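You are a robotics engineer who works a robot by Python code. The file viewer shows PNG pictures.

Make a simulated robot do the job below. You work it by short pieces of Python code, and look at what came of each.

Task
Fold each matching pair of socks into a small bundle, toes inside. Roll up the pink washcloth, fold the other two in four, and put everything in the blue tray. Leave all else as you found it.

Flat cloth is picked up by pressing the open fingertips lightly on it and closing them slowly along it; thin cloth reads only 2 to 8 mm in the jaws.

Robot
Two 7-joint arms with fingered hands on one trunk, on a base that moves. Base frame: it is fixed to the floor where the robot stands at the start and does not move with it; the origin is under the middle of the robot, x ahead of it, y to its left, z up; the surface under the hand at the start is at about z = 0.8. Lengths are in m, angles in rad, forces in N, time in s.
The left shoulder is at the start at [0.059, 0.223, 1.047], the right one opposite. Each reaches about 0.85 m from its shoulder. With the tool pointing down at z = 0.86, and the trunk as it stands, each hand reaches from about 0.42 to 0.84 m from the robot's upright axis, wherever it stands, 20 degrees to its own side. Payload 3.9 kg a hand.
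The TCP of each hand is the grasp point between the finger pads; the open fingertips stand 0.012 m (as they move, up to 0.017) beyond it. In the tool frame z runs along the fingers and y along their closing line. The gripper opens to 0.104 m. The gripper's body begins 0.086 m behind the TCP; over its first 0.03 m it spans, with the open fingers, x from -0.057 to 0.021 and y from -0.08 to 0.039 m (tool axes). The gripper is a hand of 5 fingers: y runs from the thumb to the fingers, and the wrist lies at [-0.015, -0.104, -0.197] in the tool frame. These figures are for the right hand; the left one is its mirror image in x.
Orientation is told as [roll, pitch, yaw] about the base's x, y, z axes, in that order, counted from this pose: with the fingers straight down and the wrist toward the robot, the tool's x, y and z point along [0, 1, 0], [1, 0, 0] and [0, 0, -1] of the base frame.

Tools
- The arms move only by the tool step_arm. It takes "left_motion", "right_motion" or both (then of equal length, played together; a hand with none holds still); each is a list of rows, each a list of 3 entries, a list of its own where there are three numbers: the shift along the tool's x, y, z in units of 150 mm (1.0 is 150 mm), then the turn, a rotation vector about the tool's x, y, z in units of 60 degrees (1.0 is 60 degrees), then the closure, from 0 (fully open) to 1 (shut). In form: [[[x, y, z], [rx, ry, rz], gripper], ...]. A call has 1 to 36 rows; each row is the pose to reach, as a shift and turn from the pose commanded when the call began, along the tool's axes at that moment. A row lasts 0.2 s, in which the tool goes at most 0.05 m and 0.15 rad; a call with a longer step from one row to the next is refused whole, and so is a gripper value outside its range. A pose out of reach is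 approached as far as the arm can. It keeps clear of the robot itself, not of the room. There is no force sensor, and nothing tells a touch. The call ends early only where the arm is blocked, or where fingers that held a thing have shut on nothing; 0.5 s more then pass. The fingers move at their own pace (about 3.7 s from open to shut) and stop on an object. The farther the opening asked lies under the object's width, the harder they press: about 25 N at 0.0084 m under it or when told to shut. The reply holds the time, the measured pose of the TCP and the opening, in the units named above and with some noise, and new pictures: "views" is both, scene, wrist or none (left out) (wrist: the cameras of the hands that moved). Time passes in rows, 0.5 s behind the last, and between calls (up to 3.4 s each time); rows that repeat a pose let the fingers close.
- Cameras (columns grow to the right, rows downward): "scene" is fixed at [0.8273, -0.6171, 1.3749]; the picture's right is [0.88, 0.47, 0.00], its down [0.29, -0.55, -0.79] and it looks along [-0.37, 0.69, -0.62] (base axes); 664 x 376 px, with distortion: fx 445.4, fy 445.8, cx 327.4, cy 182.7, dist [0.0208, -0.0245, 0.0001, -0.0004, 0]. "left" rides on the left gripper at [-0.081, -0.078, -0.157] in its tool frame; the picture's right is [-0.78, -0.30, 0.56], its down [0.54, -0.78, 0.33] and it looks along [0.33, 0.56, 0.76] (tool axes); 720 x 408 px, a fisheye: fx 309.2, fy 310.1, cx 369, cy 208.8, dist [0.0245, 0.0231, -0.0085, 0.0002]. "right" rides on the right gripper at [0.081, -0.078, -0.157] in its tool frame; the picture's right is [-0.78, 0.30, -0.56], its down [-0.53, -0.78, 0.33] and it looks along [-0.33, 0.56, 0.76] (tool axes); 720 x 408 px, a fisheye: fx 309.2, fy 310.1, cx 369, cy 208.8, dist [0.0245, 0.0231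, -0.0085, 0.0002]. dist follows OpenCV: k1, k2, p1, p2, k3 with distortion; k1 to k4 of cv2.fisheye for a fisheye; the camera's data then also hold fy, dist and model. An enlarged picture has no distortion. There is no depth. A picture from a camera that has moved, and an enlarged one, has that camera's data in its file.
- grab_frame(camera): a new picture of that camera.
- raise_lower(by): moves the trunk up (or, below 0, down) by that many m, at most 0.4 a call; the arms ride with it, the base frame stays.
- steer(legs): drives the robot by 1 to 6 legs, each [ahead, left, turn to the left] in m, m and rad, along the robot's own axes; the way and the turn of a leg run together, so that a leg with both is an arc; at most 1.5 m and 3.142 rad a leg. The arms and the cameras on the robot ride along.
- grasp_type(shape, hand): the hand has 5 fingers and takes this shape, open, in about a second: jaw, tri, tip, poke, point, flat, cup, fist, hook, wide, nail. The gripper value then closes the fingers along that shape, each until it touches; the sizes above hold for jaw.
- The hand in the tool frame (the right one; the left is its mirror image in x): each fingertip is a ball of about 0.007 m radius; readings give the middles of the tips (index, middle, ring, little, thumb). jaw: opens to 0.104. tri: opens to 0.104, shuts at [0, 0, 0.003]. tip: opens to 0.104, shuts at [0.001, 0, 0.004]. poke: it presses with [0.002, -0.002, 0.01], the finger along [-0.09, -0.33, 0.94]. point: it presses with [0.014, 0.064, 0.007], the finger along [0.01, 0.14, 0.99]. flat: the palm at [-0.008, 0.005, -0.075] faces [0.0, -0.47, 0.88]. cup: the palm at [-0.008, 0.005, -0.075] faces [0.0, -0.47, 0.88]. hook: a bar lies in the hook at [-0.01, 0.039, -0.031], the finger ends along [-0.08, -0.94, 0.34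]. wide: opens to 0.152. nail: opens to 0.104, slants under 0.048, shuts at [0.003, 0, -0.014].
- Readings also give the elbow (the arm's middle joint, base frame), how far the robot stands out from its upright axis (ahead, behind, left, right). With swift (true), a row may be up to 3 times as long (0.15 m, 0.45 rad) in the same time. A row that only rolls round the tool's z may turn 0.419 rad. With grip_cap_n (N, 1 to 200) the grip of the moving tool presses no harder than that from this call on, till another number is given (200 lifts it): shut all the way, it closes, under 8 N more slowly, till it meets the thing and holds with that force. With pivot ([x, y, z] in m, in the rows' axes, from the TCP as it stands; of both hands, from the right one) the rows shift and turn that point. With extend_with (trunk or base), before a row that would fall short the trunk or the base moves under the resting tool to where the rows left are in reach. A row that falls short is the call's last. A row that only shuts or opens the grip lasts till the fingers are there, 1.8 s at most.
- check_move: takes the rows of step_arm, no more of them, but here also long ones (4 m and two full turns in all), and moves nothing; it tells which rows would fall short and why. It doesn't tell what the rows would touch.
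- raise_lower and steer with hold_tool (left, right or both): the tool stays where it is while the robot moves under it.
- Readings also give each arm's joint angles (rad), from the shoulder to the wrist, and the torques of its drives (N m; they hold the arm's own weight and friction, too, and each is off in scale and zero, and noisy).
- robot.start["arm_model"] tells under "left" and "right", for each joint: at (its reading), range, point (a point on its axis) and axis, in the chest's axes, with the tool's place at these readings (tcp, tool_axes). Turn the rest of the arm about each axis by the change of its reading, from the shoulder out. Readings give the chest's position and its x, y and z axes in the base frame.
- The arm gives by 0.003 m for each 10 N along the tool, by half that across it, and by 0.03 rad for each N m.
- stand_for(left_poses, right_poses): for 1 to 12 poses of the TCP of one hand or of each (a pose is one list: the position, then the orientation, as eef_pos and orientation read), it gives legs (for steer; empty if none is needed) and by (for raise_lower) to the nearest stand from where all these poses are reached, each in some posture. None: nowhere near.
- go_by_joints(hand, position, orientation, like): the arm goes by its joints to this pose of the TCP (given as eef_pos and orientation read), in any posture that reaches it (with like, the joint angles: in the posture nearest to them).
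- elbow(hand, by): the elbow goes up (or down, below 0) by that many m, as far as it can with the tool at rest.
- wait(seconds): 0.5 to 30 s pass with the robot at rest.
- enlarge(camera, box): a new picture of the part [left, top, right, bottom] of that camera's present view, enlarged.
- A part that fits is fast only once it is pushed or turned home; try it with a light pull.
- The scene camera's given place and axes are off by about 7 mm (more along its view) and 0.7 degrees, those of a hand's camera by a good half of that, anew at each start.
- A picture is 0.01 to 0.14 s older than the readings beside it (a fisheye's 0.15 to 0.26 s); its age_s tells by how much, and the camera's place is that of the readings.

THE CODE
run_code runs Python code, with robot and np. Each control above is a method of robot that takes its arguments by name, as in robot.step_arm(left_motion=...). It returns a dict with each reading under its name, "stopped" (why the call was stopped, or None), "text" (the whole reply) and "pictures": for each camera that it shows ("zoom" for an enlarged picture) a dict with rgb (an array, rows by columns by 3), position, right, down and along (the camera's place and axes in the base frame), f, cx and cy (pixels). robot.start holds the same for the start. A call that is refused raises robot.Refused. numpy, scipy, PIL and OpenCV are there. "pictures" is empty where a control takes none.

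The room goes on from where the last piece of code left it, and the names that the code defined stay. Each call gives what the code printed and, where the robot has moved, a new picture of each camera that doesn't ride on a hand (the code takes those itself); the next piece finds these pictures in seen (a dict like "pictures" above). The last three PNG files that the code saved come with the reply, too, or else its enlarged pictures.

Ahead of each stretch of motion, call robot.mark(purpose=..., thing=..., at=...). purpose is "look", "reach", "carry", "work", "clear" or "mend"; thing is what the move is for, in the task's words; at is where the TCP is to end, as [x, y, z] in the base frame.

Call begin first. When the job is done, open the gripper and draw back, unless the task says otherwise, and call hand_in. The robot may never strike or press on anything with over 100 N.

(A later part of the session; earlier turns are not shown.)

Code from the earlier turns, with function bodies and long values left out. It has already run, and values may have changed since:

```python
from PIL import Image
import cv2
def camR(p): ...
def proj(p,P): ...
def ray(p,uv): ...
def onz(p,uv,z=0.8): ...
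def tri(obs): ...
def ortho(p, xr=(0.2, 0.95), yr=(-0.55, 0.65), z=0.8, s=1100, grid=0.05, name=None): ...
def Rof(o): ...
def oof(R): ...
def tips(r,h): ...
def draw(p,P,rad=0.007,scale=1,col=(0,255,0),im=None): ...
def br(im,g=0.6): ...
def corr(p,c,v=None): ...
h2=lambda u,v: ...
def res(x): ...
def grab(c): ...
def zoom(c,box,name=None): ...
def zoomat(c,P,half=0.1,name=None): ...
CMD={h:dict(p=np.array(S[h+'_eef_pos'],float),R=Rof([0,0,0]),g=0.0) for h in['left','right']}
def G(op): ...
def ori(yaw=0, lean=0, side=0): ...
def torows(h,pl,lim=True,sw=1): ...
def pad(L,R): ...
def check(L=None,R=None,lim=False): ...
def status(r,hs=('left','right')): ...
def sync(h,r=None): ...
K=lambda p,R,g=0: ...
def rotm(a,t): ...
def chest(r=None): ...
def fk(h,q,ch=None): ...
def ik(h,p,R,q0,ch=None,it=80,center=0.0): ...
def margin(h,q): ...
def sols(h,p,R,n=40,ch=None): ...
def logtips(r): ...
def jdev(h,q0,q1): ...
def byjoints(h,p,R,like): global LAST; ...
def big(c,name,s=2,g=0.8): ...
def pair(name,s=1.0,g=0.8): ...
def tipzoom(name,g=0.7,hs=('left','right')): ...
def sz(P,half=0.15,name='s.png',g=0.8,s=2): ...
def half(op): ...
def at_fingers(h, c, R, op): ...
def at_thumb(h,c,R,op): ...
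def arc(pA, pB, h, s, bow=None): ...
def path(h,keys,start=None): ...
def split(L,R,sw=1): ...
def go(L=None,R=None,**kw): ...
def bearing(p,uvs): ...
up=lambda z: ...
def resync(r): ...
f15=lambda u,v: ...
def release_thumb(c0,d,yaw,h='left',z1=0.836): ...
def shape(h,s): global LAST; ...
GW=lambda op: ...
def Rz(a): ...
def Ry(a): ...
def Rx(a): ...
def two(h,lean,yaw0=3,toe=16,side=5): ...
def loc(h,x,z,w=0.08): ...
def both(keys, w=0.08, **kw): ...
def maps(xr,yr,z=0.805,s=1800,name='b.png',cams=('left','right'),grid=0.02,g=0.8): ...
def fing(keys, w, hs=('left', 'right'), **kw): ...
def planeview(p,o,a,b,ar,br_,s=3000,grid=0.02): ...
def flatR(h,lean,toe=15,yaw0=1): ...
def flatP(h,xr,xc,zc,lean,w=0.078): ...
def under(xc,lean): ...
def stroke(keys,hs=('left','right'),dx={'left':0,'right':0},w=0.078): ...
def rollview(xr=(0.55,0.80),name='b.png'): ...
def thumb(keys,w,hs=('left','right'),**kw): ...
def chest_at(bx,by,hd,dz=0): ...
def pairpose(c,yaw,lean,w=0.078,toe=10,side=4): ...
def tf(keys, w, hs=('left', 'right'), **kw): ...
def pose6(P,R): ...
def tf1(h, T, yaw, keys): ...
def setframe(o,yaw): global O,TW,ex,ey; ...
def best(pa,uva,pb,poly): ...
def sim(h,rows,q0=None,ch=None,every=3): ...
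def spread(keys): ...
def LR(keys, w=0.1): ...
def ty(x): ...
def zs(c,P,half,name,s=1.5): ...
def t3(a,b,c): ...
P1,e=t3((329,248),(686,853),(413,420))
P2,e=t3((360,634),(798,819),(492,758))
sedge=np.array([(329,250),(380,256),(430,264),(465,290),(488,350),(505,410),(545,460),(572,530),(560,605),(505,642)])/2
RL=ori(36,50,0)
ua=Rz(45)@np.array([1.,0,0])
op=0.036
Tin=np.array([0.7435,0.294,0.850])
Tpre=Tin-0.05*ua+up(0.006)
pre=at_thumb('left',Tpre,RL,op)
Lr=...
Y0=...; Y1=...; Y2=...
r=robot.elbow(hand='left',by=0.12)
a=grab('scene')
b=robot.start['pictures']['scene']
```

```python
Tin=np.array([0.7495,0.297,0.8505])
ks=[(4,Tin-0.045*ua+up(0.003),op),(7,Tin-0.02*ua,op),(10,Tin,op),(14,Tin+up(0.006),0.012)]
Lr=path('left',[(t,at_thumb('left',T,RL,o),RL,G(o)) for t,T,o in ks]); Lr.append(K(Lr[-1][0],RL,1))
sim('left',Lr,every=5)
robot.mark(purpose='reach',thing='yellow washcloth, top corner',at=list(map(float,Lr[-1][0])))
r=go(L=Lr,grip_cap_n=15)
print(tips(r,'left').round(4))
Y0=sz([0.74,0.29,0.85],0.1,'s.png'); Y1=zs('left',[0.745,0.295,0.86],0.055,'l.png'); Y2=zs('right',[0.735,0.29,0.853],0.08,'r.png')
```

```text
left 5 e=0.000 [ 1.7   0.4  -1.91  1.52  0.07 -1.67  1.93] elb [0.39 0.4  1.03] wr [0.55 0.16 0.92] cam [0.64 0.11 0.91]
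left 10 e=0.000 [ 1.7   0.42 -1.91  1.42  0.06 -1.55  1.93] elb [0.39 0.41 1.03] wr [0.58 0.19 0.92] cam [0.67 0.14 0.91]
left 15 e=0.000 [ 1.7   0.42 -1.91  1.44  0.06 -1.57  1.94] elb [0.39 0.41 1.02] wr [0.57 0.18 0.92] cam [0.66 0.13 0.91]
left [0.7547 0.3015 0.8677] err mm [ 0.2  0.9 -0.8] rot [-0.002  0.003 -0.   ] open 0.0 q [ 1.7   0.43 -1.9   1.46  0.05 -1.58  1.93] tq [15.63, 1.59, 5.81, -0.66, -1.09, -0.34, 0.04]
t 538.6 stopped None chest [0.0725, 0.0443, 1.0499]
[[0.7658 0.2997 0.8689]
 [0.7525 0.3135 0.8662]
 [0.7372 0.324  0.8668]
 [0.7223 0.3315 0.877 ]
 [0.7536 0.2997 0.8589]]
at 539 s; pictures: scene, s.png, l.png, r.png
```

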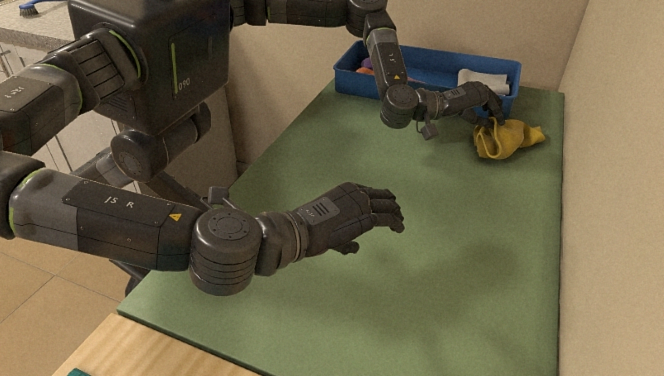

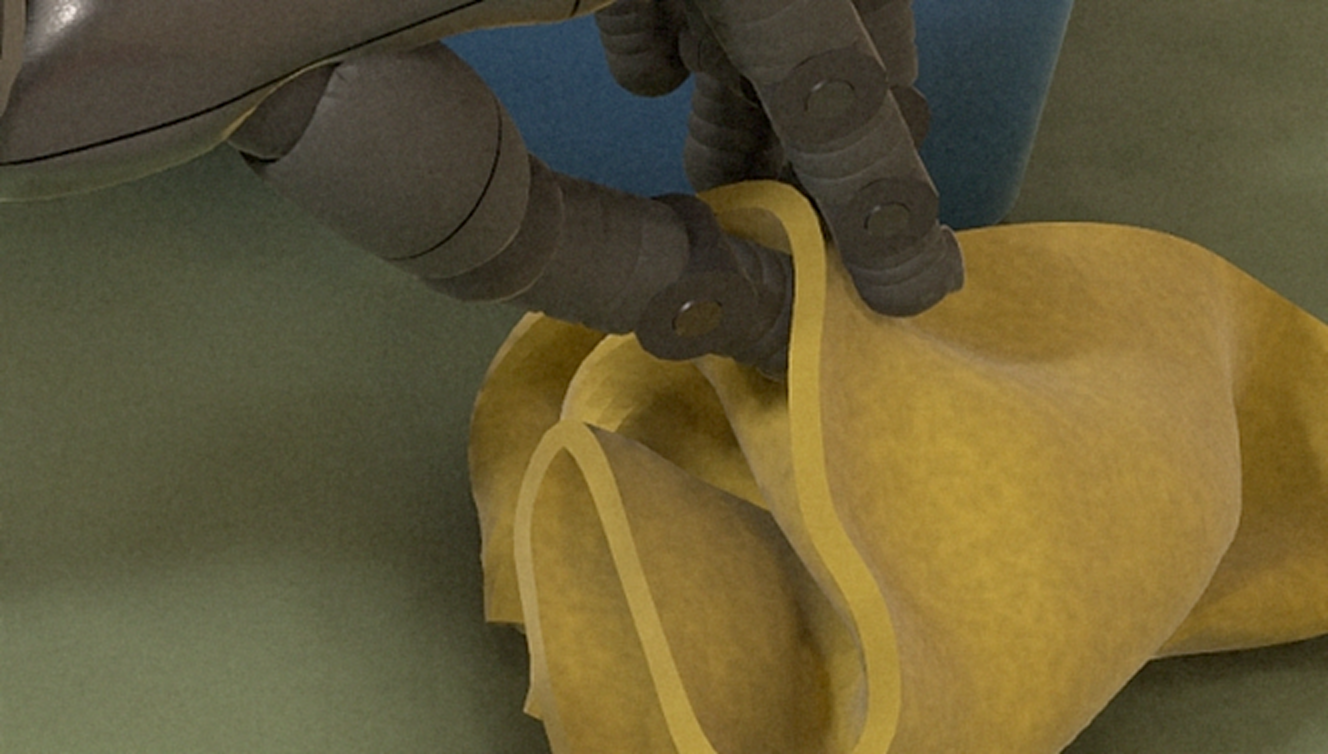

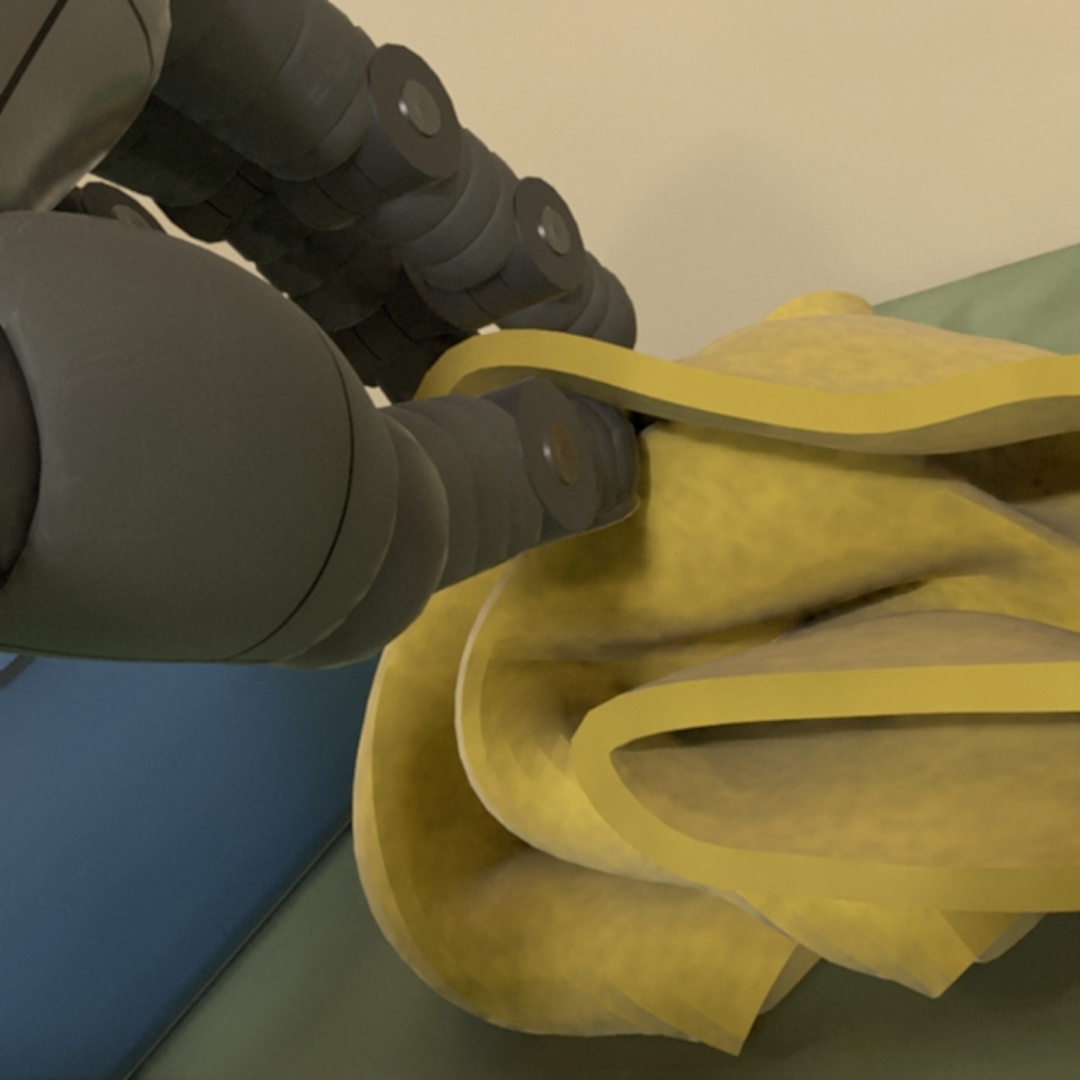

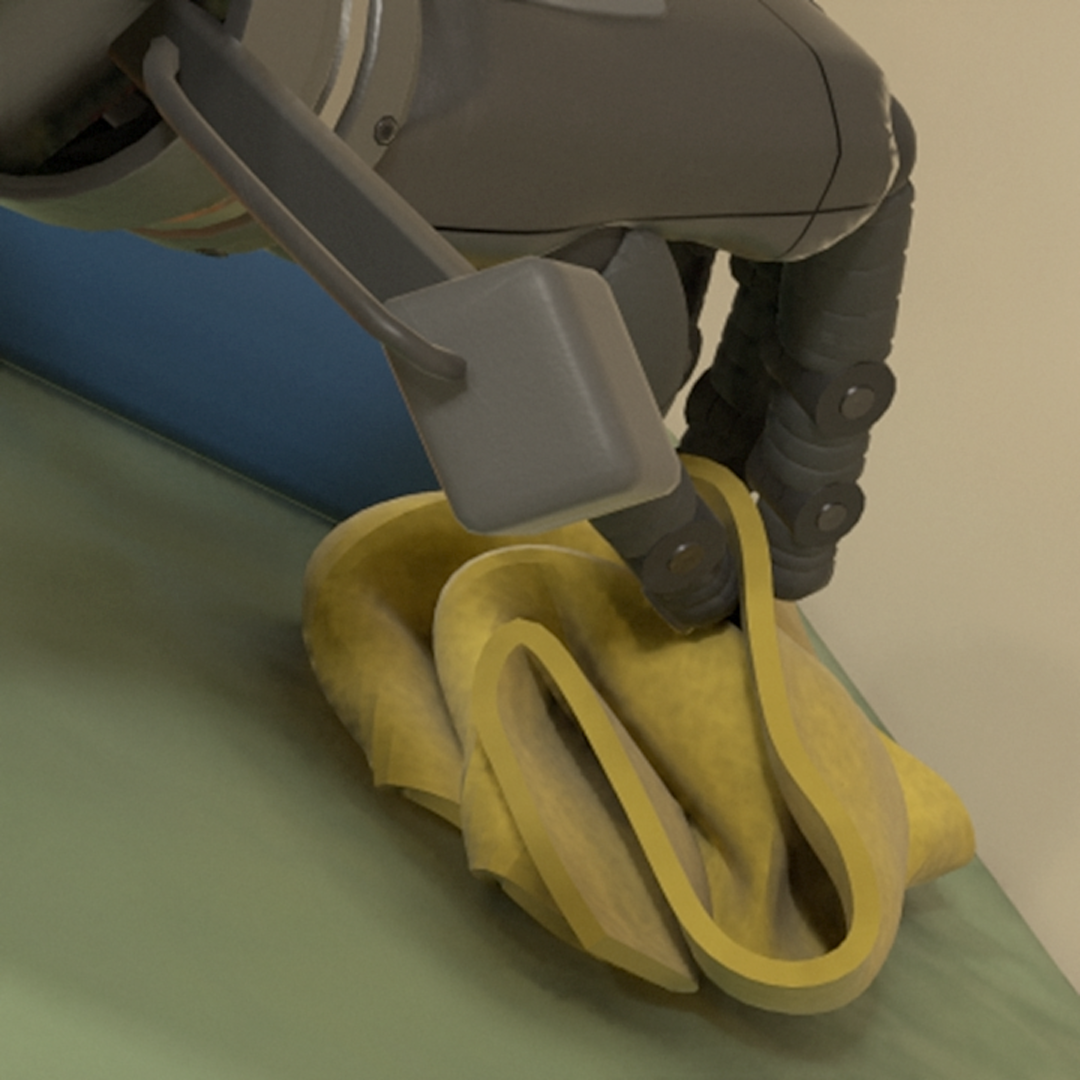

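```python
p0=CMD['left']['p']
Lr=path('left',[(4,p0+np.array([-0.003,-0.003,0.04]),ori(34,45,0),1),(12,(0.715,0.25,1.06),ori(22,25,8),1),(22,(0.62,0.11,1.175),ori(8,5,15),1),(24,None,None,1)])
Rr=path('right',[(24,(0.63,-0.13,0.975),ori(0,10,68),G(0.05))])
sim('left',Lr,every=4); sim('right',Rr,every=4)
r=check(L=Lr,R=Rr)
```

```text
left 4 e=0.000 [ 1.78  0.47 -1.84  1.53  0.18 -1.53  1.82] elb [0.39 0.42 1.05] wr [0.57 0.19 0.97] cam [0.66 0.14 0.96]
left 8 e=0.000 [ 1.95  0.5  -1.73  1.56  0.48 -1.51  1.54] elb [0.38 0.43 1.1 ] wr [0.56 0.19 1.08] cam [0.65 0.13 1.06]
left 12 e=0.000 [ 2.09  0.44 -1.61  1.47  0.79 -1.57  1.27] elb [0.37 0.41 1.15] wr [0.55 0.17 1.19] cam [0.63 0.11 1.16]
left 16 e=0.000 [ 2.22  0.3  -1.51  1.37  1.01 -1.7   1.1 ] elb [0.37 0.37 1.19] wr [0.53 0.12 1.28] cam [0.59 0.05 1.23]
left 20 e=0.000 [ 2.32  0.12 -1.43  1.18  1.17 -1.83  0.96] elb [0.37 0.31 1.22] wr [0.5  0.06 1.34] cam [ 0.55 -0.01  1.29]
left 24 e=0.000 [ 2.33  0.07 -1.41  1.09  1.22 -1.85  0.87] elb [0.37 0.29 1.23] wr [0.51 0.06 1.36] cam [ 0.55 -0.02  1.3 ]
right 4 e=0.000 [ 2.16  1.15 -2.22  1.52  0.13  0.64  1.65] elb [ 0.29 -0.46  1.09] wr [ 0.57 -0.37  1.02] cam [ 0.51 -0.28  1.02]
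right 8 e=0.000 [ 2.18  1.16 -2.25  1.57  0.2   0.58  1.8 ] elb [ 0.28 -0.46  1.09] wr [ 0.56 -0.36  1.02] cam [ 0.51 -0.27  1.04]
right 12 e=0.000 [ 2.22  1.17 -2.28  1.63  0.26  0.5   1.95] elb [ 0.28 -0.46  1.1 ] wr [ 0.55 -0.35  1.02] cam [ 0.52 -0.26  1.06]
right 16 e=0.000 [ 2.25  1.18 -2.31  1.7   0.33  0.42  2.09] elb [ 0.27 -0.46  1.1 ] wr [ 0.54 -0.34  1.02] cam [ 0.52 -0.25  1.07]
right 20 e=0.000 [ 2.28  1.19 -2.33  1.77  0.4   0.34  2.23] elb [ 0.27 -0.46  1.1 ] wr [ 0.53 -0.33  1.02] cam [ 0.52 -0.25  1.09]
right 24 e=0.000 [ 2.3   1.2  -2.35  1.82  0.49  0.27  2.34] elb [ 0.27 -0.47  1.1 ] wr [ 0.52 -0.32  1.02] cam [ 0.53 -0.25  1.09]
every row is in reach
left fingertips at the last pose, as now bent (base frame): [[0.628, 0.107, 1.168], [0.622, 0.124, 1.173], [0.615, 0.139, 1.182], [0.615, 0.15, 1.197], [0.612, 0.111, 1.17]]
right fingertips at the last pose, as now bent (base frame): [[0.658, -0.124, 0.984], [0.661, -0.131, 0.969], [0.664, -0.141, 0.954], [0.667, -0.158, 0.946], [0.6, -0.128, 0.968]]
at 539 s; pictures: scene
```

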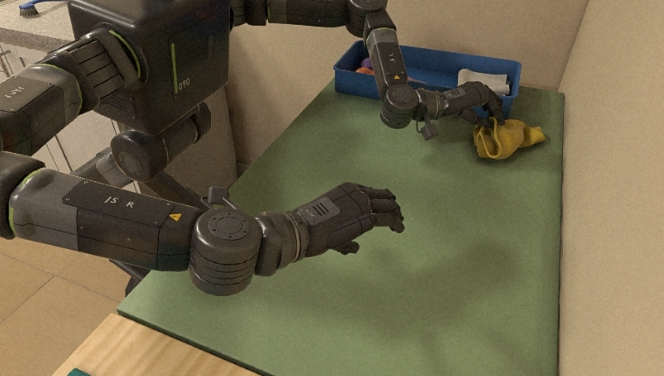

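```python
Lr=path('left',[(4,p0+np.array([-0.003,-0.003,0.04]),ori(34,45,0),1),(12,(0.715,0.25,1.06),ori(20,28,6),1),(22,(0.62,0.12,1.17),ori(2,12,12),1),(24,None,None,1)])
sim('left',Lr,every=6)
robot.mark(purpose='carry',thing='yellow washcloth: lift it to hang free',at=list(map(float,Lr[-1][0])))
r=go(L=Lr)
S1=sz([0.62,0.1,1.0],0.32,'s.png'); Lp=big('left','l.png',2); Rp=big('right','r.png',2)
```

```text
left 6 e=0.000 [ 1.86  0.5  -1.79  1.57  0.3  -1.5   1.7 ] elb [0.38 0.43 1.07] wr [0.56 0.19 1.02] cam [0.65 0.14 1.01]
left 12 e=0.000 [ 2.09  0.49 -1.62  1.55  0.75 -1.51  1.31] elb [0.37 0.42 1.14] wr [0.54 0.18 1.19] cam [0.62 0.11 1.15]
left 18 e=0.000 [ 2.27  0.31 -1.47  1.46  1.06 -1.67  1.09] elb [0.36 0.37 1.2 ] wr [0.49 0.11 1.3 ] cam [0.55 0.03 1.25]
left 24 e=0.000 [ 2.32  0.22 -1.41  1.35  1.2  -1.72  0.94] elb [0.36 0.34 1.22] wr [0.48 0.09 1.34] cam [0.52 0.   1.29]
left [0.6207 0.1212 1.1701] err mm [0.7 1.2 0.1] rot [-0.003 -0.001 -0.005] open 0.0 q [ 2.33  0.24 -1.42  1.36  1.22 -1.71  0.95] tq [13.25, 2.26, 5.1, -2.33, -0.9, 0.27, 0.1]
t 543.8 stopped None chest [0.0719, 0.0438, 1.0505]
at 545 s; pictures: scene, s.png, l.png, r.png
```

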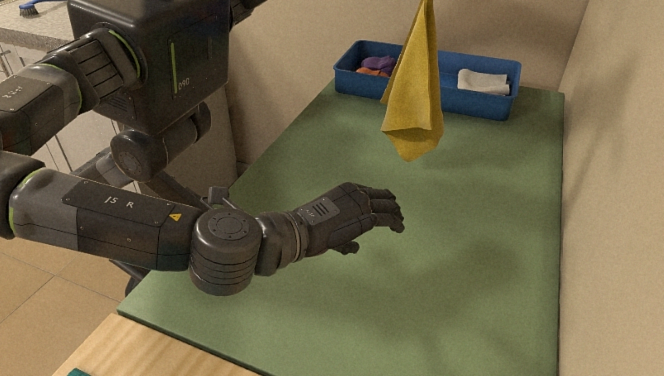

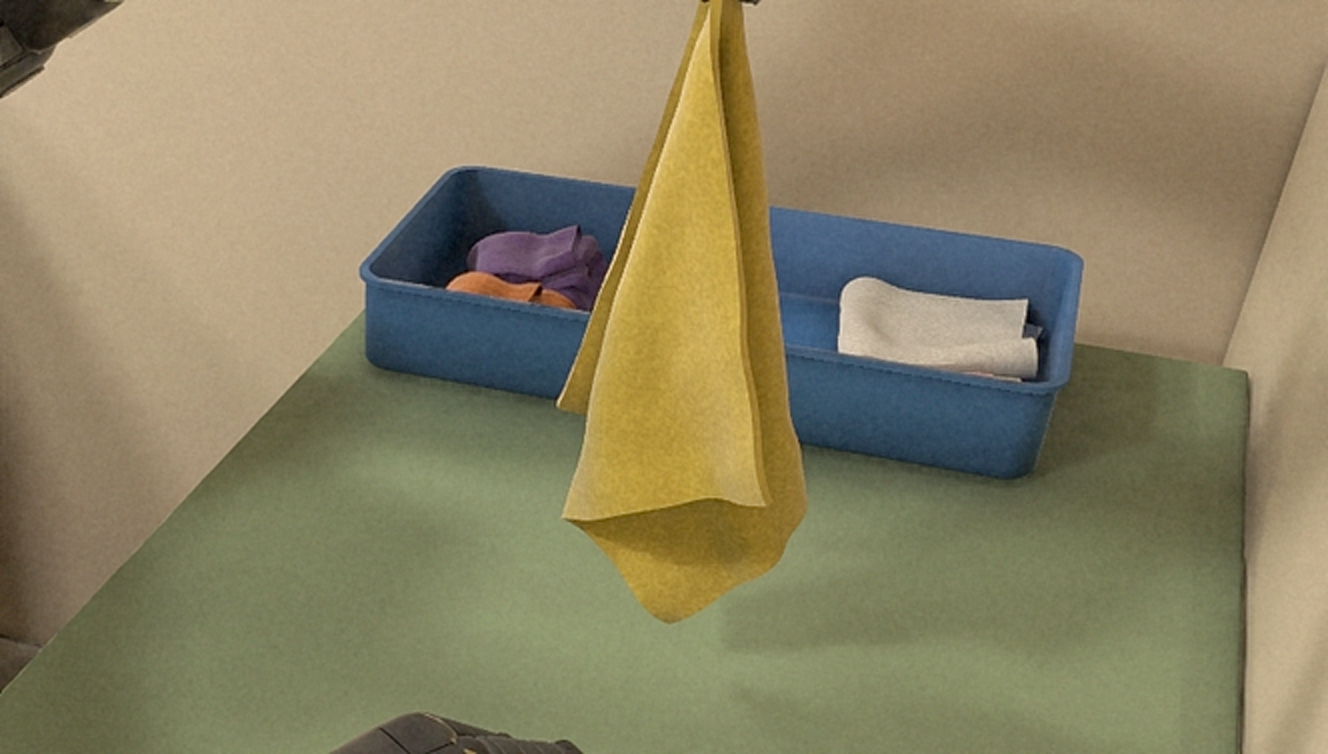

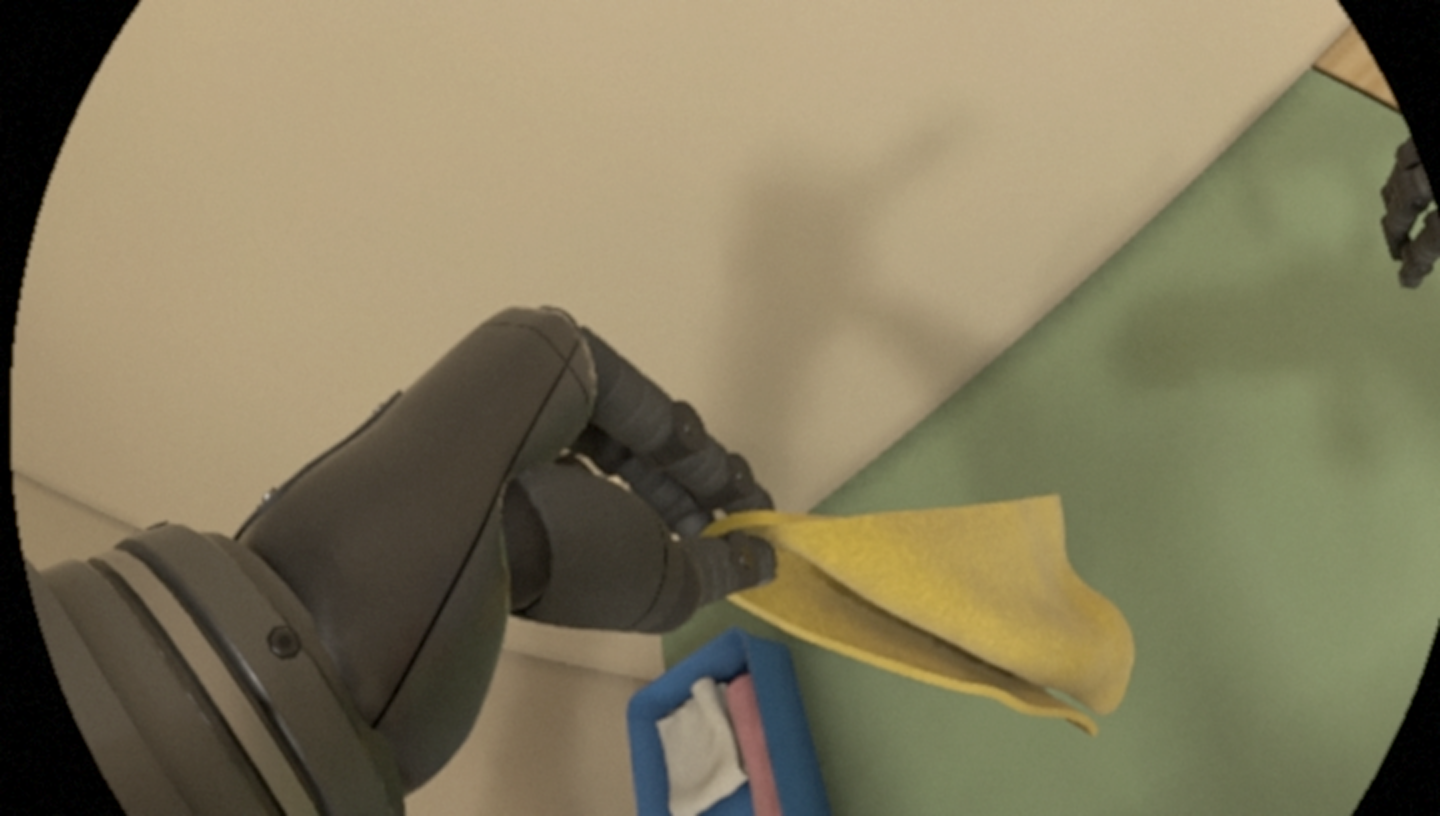

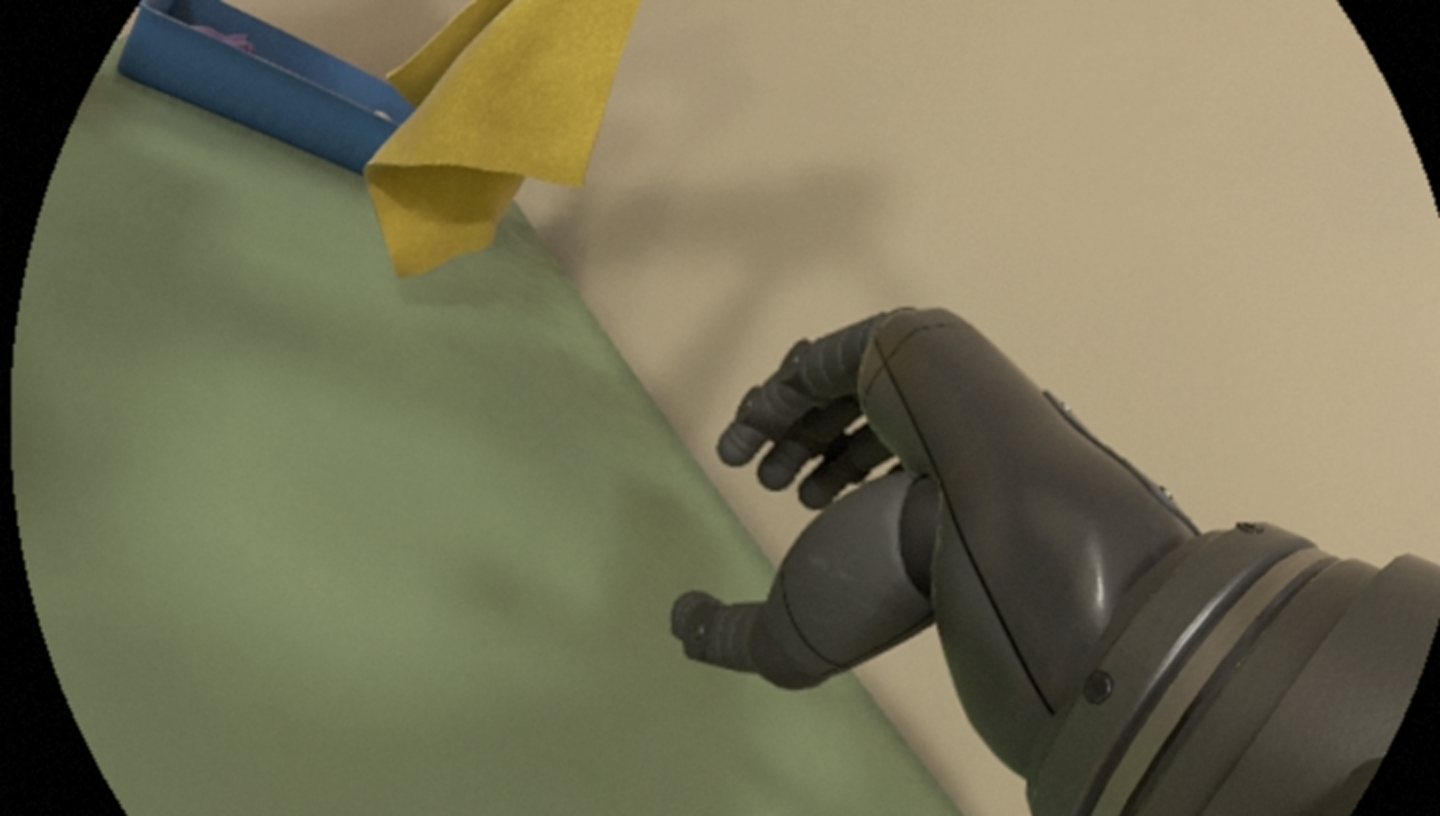

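```python
def T3(a,b,c):
    X,e=tri([(p,np.array(uv)/2) for p,uv in ((S1,a),(Lp,b),(Rp,c)) if uv is not None]); return X,np.round(e,4)
Q,e=T3((766,505),(1059,494),(583,185)); print('Q',Q.round(3),e)
print('low',T3((670,623),None,(402,277))); print('other',T3((557,405),(1095,733),(387,76))); print('lobe',T3((563,517),(1105,712),(367,168)))
for uv in [(1062,525),(1066,555),(1085,585),(1120,610)]:
    print(uv,np.round(best(Lp,np.array(uv)/2,Rp,np.array([(583,185),(550,181),(520,175),(470,168),(420,165),(370,166)])/2)[1],3))
for uv in [(593,150),(603,110),(620,55),(638,5)]:
    print(uv,np.round(best(Rp,np.array(uv)/2,Lp,np.array([(1059,494),(1000,502),(900,513),(820,517),(770,513)])/2)[1],3))
```

```text
Q [0.681 0.073 0.959] [0.0014 0.0013 0.0018]
low (array([0.62755   , 0.14409774, 0.82631838]), array([0.0021, 0.0021]))
other (array([0.55418786, 0.11147208, 0.95367419]), array([0.0103, 0.0059, 0.009 ]))
lobe (array([0.56815046, 0.11467389, 0.89505956]), array([0.0029, 0.0025, 0.0044]))
(1062, 525) [0.668 0.08  0.952]
(1066, 555) [0.654 0.087 0.945]
(1085, 585) [0.634 0.085 0.939]
(1120, 610) [0.613 0.073 0.934]
(593, 150) [0.67  0.068 0.982]
(603, 110) [0.658 0.063 1.005]
(620, 55) [0.643 0.057 1.037]
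(638, 5) [0.63  0.051 1.064]
at 545 s; pictures: none, as the robot has not moved
```

```python
for uv in [(593,150),(603,110),(620,55)]:
    print(uv,np.round(best(Rp,np.array(uv)/2,S1,np.array([(766,505),(758,430),(746,350),(738,250),(722,130),(712,10)])/2)[1],3))
for uv in [(1000,502),(900,513)]:
    print(uv,np.round(best(Lp,np.array(uv)/2,S1,np.array([(766,505),(758,430),(746,350),(738,250),(722,130),(712,10)])/2)[1],3))
dy=-20; PL=np.array([0.60,0.11,1.17]); rot=Rz(dy)
Qn=PL+rot@(Q-CMD['left']['p']); e1=rot@np.array([-0.27,0.21,0.94]); e2=rot@np.array([-0.81,0.42,-0.42])
RR=ori(38,3,55); pin=Qn+0.02*e1+0.021*e2; pre=pin-0.075*RR[:,2]
print(Qn.round(3),RR.T@e1,RR.T@e2,pin.round(3),pre.round(3))
Rr=path('right',[(12,pre,RR,G(0.046))]); Lr=path('left',[(9,PL,ori(2+dy,12,12),1),(12,None,None,1)])
sim('right',Rr+[K(pin,RR,0)],every=3); sim('left',Lr,every=6)
r=check(L=Lr,R=Rr)
```

```text
(593, 150) [0.673 0.078 0.981]
(603, 110) [0.665 0.083 1.005]
(620, 55) [0.654 0.089 1.039]
(1000, 502) [0.656 0.083 1.038]
(900, 513) [0.632 0.094 1.115]
[0.641 0.045 0.959] [ 0.9626095   0.08415972 -0.25865051] [ 0.18121876 -0.09493539  0.9833855 ] [0.625 0.064 0.969] [0.661 0.015 1.012]
right 3 e=0.000 [ 2.24  0.99 -2.3   1.45  0.08  0.7   1.84] elb [ 0.32 -0.43  1.12] wr [ 0.6  -0.33  1.05] cam [ 0.54 -0.25  1.06]
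right 6 e=0.000 [ 2.29  0.8  -2.36  1.38  0.14  0.75  2.14] elb [ 0.35 -0.39  1.15] wr [ 0.62 -0.28  1.08] cam [ 0.57 -0.19  1.1 ]
right 9 e=0.000 [ 2.29  0.61 -2.38  1.26  0.23  0.85  2.42] elb [ 0.38 -0.34  1.17] wr [ 0.65 -0.22  1.1 ] cam [ 0.6  -0.14  1.14]
right 12 e=0.000 [ 2.24  0.47 -2.4   1.1   0.31  1.    2.67] elb [ 0.4  -0.29  1.17] wr [ 0.68 -0.19  1.11] cam [ 0.64 -0.1   1.16]
right 13 e=0.000 [ 2.22  0.47 -2.36  1.33  0.34  0.76  2.59] elb [ 0.41 -0.29  1.17] wr [ 0.64 -0.14  1.06] cam [ 0.61 -0.05  1.12]
left 6 e=0.000 [ 2.3   0.31 -1.36  1.47  1.27 -1.61  0.81] elb [0.36 0.37 1.21] wr [0.46 0.11 1.34] cam [0.48 0.02 1.29]
left 12 e=0.000 [ 2.28  0.35 -1.32  1.5   1.3  -1.55  0.72] elb [0.36 0.38 1.21] wr [0.46 0.13 1.34] cam [0.47 0.04 1.29]
every row is in reach
left fingertips at the last pose, as now bent (base frame): [[0.605, 0.104, 1.164], [0.606, 0.123, 1.168], [0.607, 0.139, 1.175], [0.611, 0.151, 1.19], [0.593, 0.114, 1.163]]
right fingertips at the last pose, as now bent (base frame): [[0.679, 0.037, 1.015], [0.687, 0.031, 1.001], [0.695, 0.021, 0.99], [0.708, 0.008, 0.985], [0.636, -0.002, 1.008]]
at 549 s; pictures: scene
```

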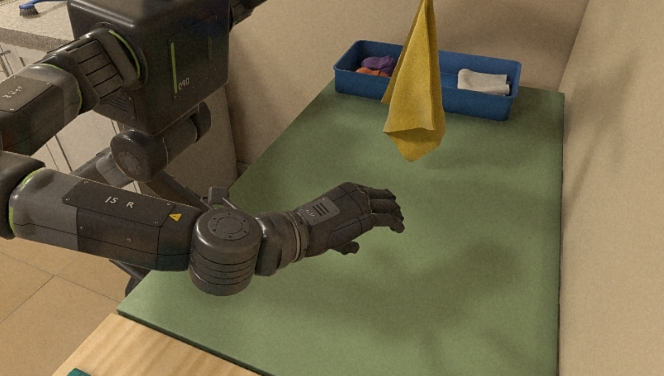

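```python
robot.mark(purpose='reach',thing='yellow washcloth, second corner',at=list(map(float,pre)))
r=go(L=Lr,R=Rr)
S1=sz([0.62,0.06,1.0],0.25,'s.png'); Lp=big('left','l.png',2); Rp=big('right','r.png',2)
print(proj(S1,Qn)*2,proj(Lp,Qn)*2,proj(Rp,Qn)*2)
```

```text
left [0.6008 0.1124 1.1696] err mm [ 0.8  2.4 -0.4] rot [-0.002  0.006  0.002] open 0.0 q [ 2.27  0.35 -1.31  1.51  1.3  -1.56  0.72] tq [12.64, 1.47, 5.86, -2.72, -0.77, 0.59, -0.01]
right [0.661  0.0149 1.0115] err mm [ 0.2  0.2 -0.1] rot [ 0.002  0.002 -0.   ] open 0.0452 q [ 2.18  0.52 -2.25  1.11  0.14  0.98  2.76] tq [18.25, -1.1, 6.15, -2.83, 0.83, -0.16, -0.14]
t 552.1 stopped None chest [0.0722, 0.0451, 1.0513]
[696.11815326 509.58989034] [1060.58592398  491.45360261] [697.57614723 578.9503604 ]
at 554 s; pictures: scene, s.png, l.png, r.png
```

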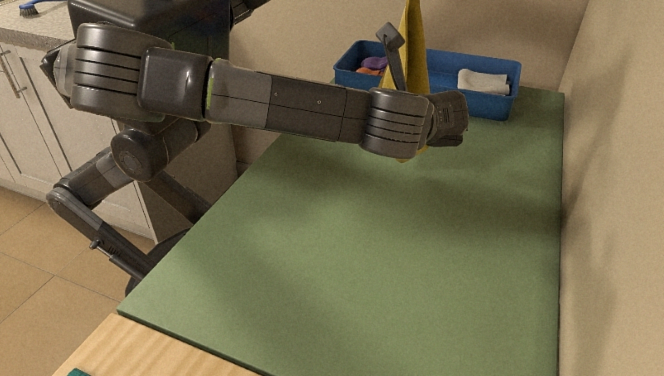

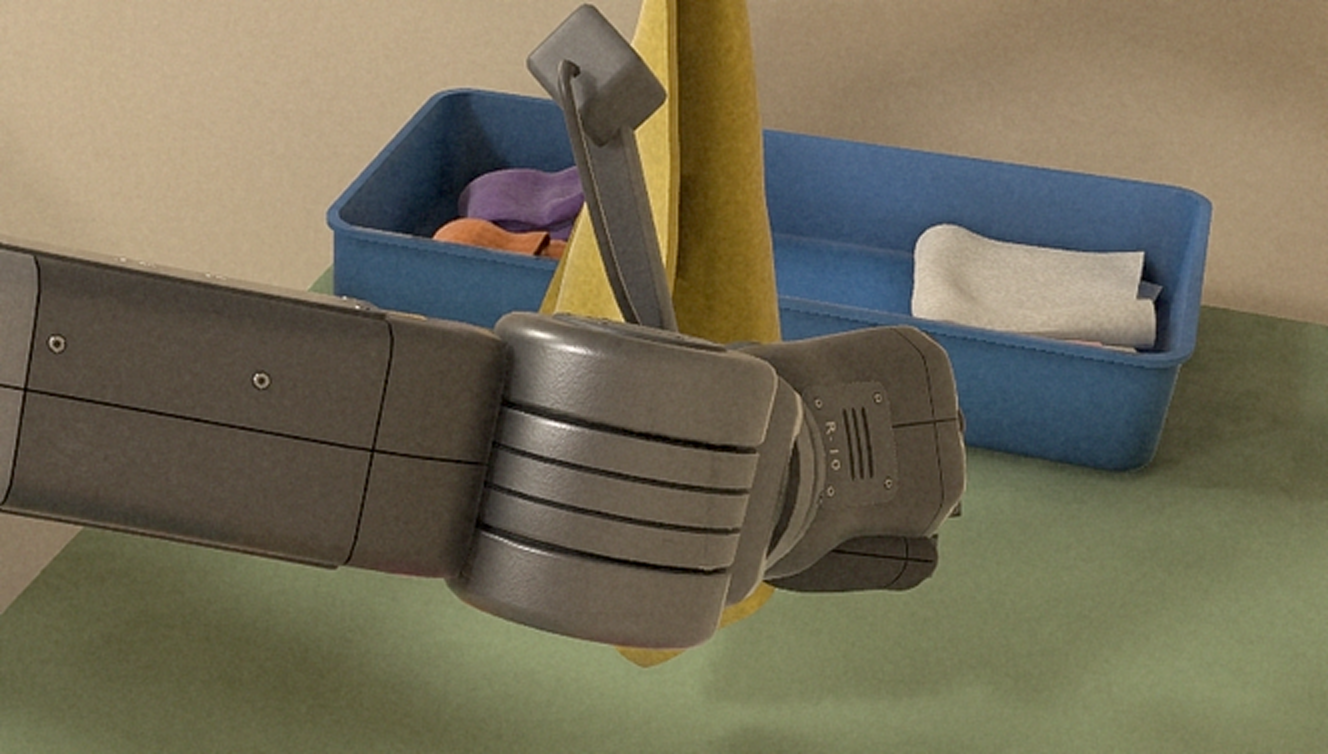

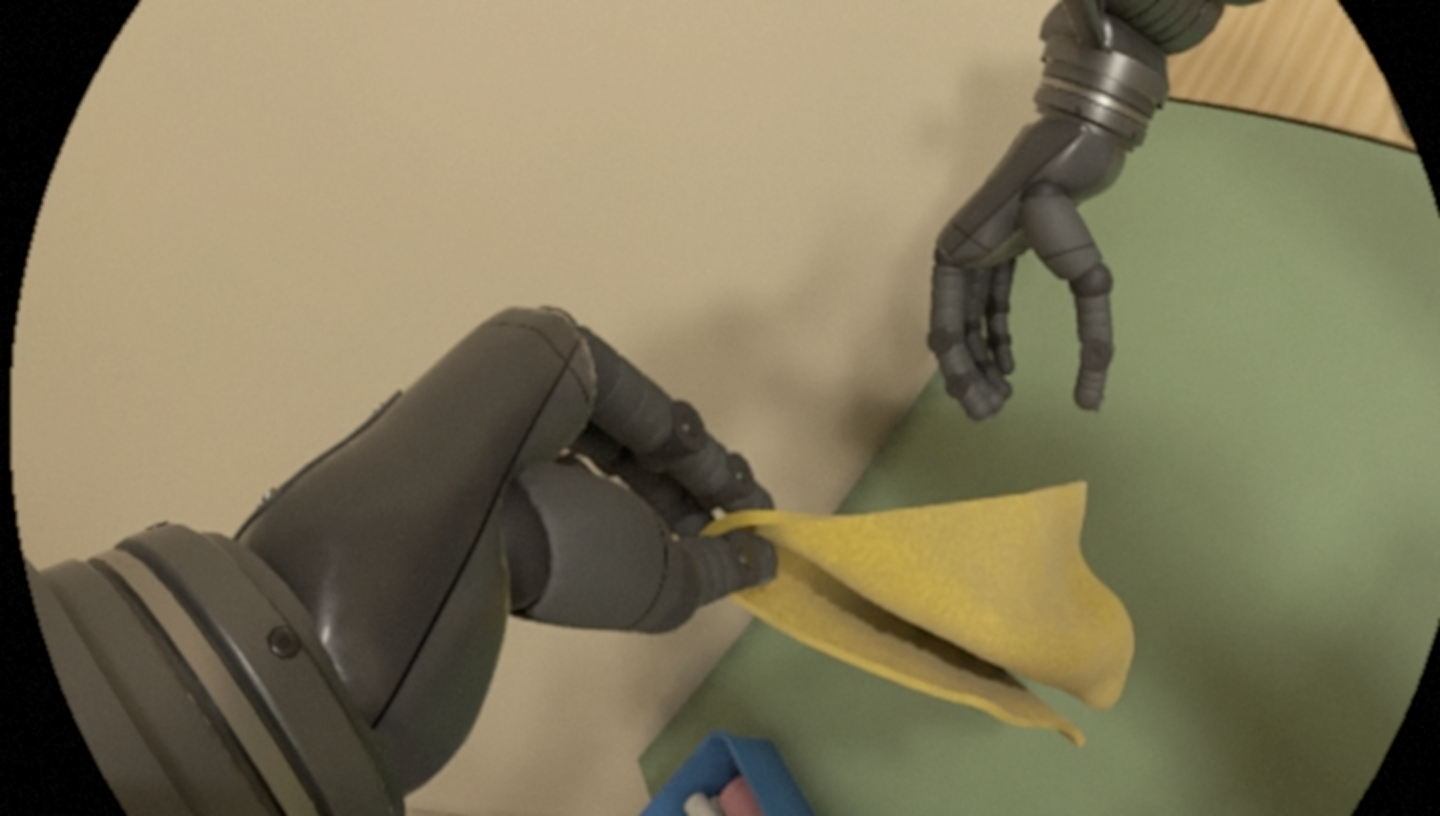

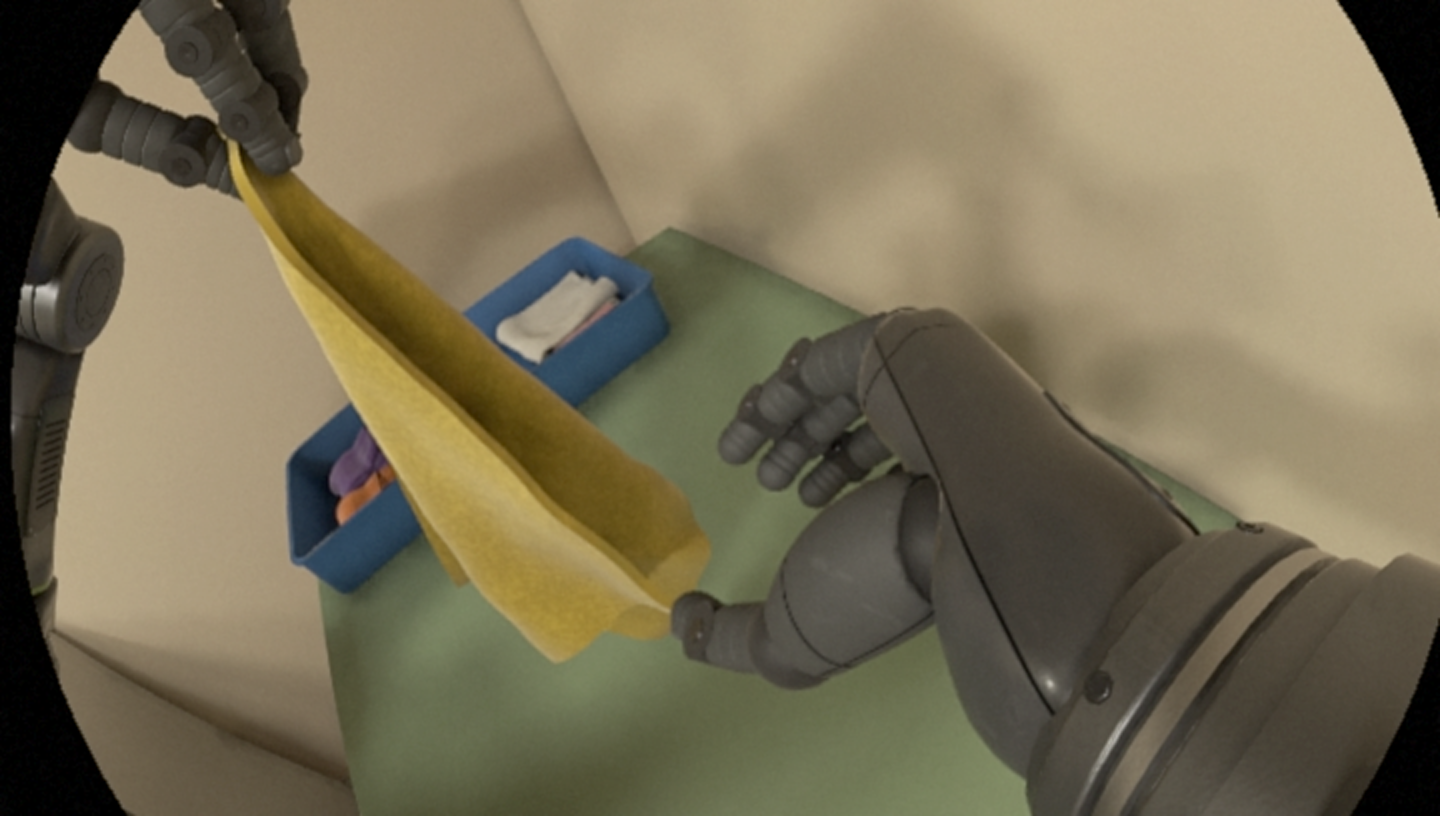

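```python
def ycorner(p):
    h=cv2.cvtColor(p['rgb'],cv2.COLOR_RGB2HSV); m=(h[...,1]>150)&(h[...,0]>15)&(h[...,0]<32)
    m[:,:480]=False; m[:200]=False; m[300:]=False; m[:,600:]=False
    v,u=np.nonzero(m); k=np.argmax(u-v); return u[k]*2,v[k]*2
for i in range(8):
    Lp=grab('left'); print(ycorner(Lp),end=' ')
Lp=big('left','l.png',2); Rp=big('right','r.png',2); print(ycorner(Lp))
zr=zoom('right',[250,230,380,360],'z.png')
```

```text
(np.int64(1068), np.int64(492)) (np.int64(1066), np.int64(492)) (np.int64(1068), np.int64(492)) (np.int64(1070), np.int64(492)) (np.int64(1064), np.int64(492)) (np.int64(1068), np.int64(492)) (np.int64(1066), np.int64(492)) (np.int64(1070), np.int64(492)) (np.int64(1066), np.int64(494))
at 555 s; pictures: l.png, r.png, z.png
```

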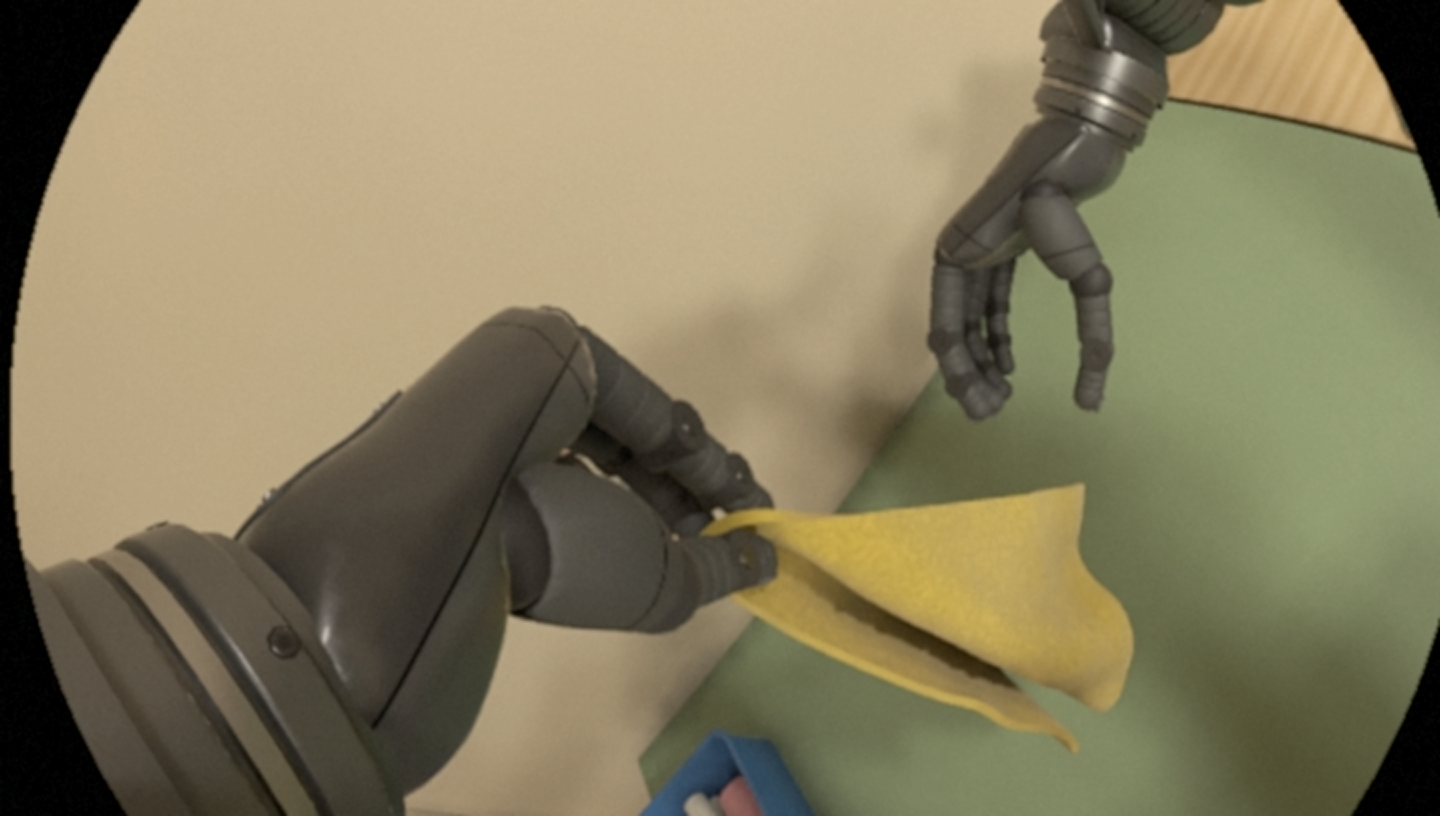

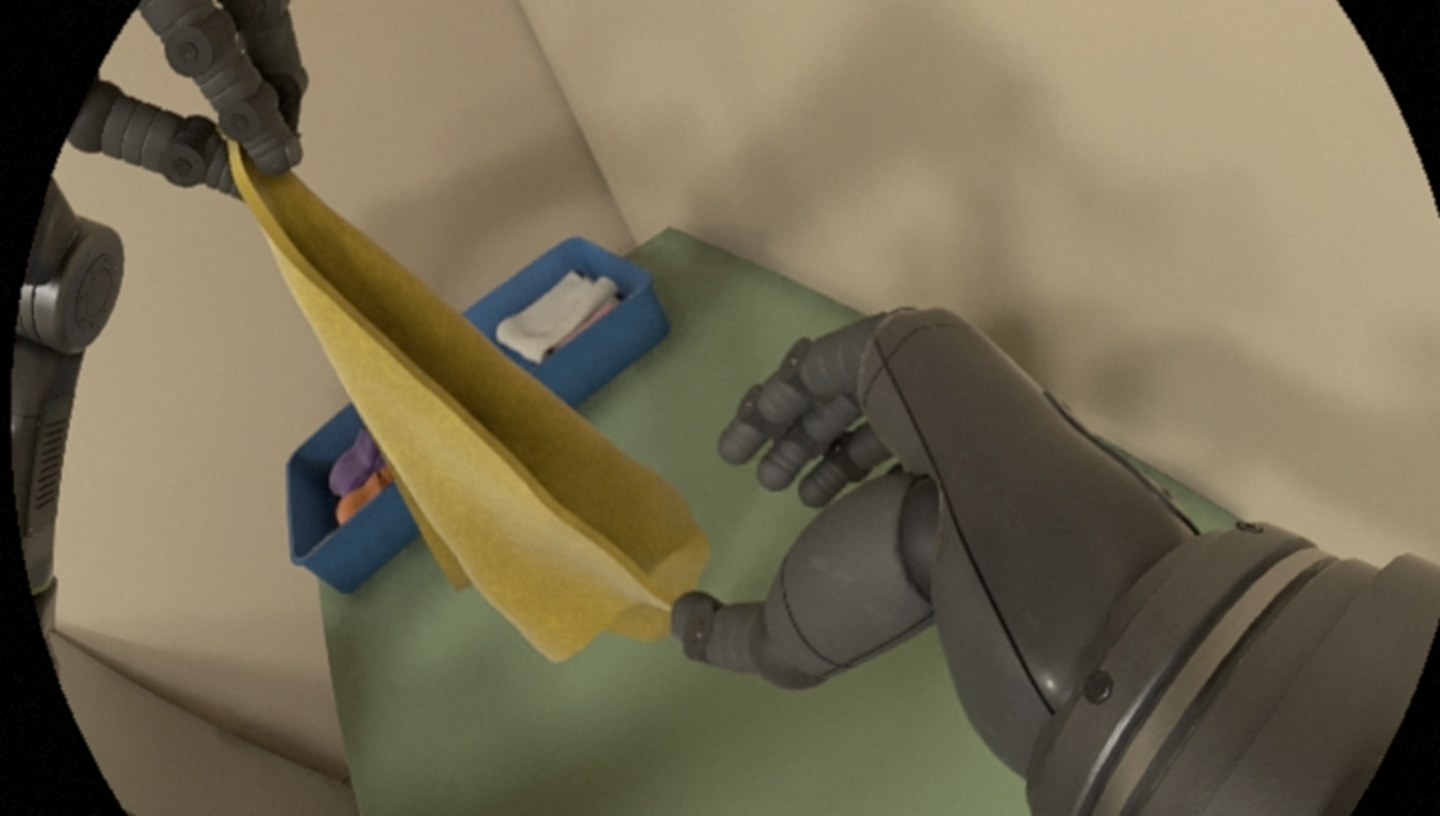

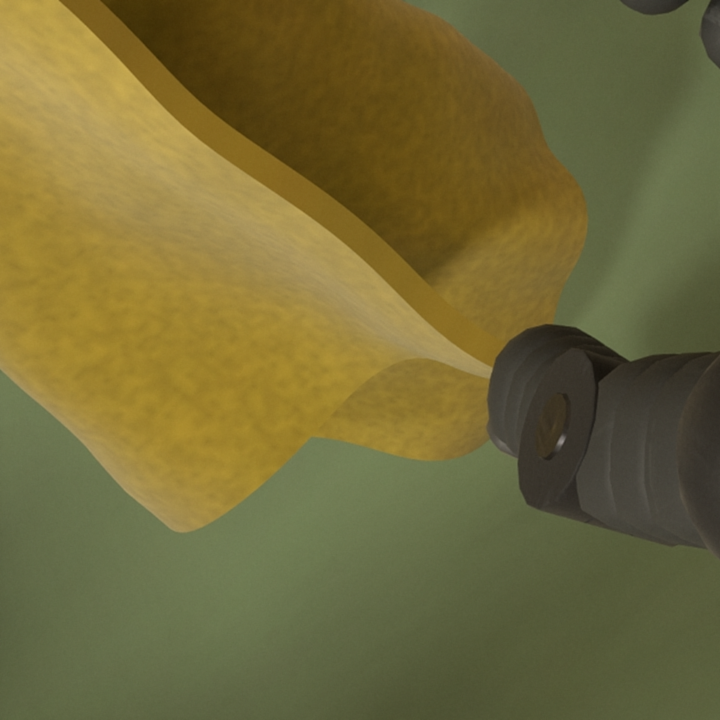

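```python
Q2,e=T3(None,(1083,485),(680,610)); print(Q2.round(3),e)
for uv in [(1081,520),(1079,550),(1095,580)]:
    print(uv,np.round(best(Lp,np.array(uv)/2,Rp,np.array([(680,612),(660,606),(645,601),(630,606),(610,628),(585,645),(560,660)])/2)[1],3))
for uv in [(650,588),(620,560),(580,523),(545,492)]:
    X=best(Rp,np.array(uv)/2,Lp,np.array([(1083,485),(1040,490),(1000,499),(900,511),(820,517),(770,513)])/2); print(uv,np.round(X[1],3))
print(RR.T@(Q2-CMD['right']['p']))
```

```text
[0.629 0.033 0.965] [0.0006 0.0006]
(1081, 520) [0.619 0.049 0.961]
(1079, 550) [0.619 0.063 0.935]
(1095, 580) [0.599 0.069 0.935]
(650, 588) [0.625 0.037 0.982]
(620, 560) [0.623 0.043 0.998]
(580, 523) [0.62  0.05  1.018]
(545, 492) [0.617 0.055 1.033]
[-0.01797555 -0.01594938  0.05421657]
at 555 s; pictures: none, as the robot has not moved
```

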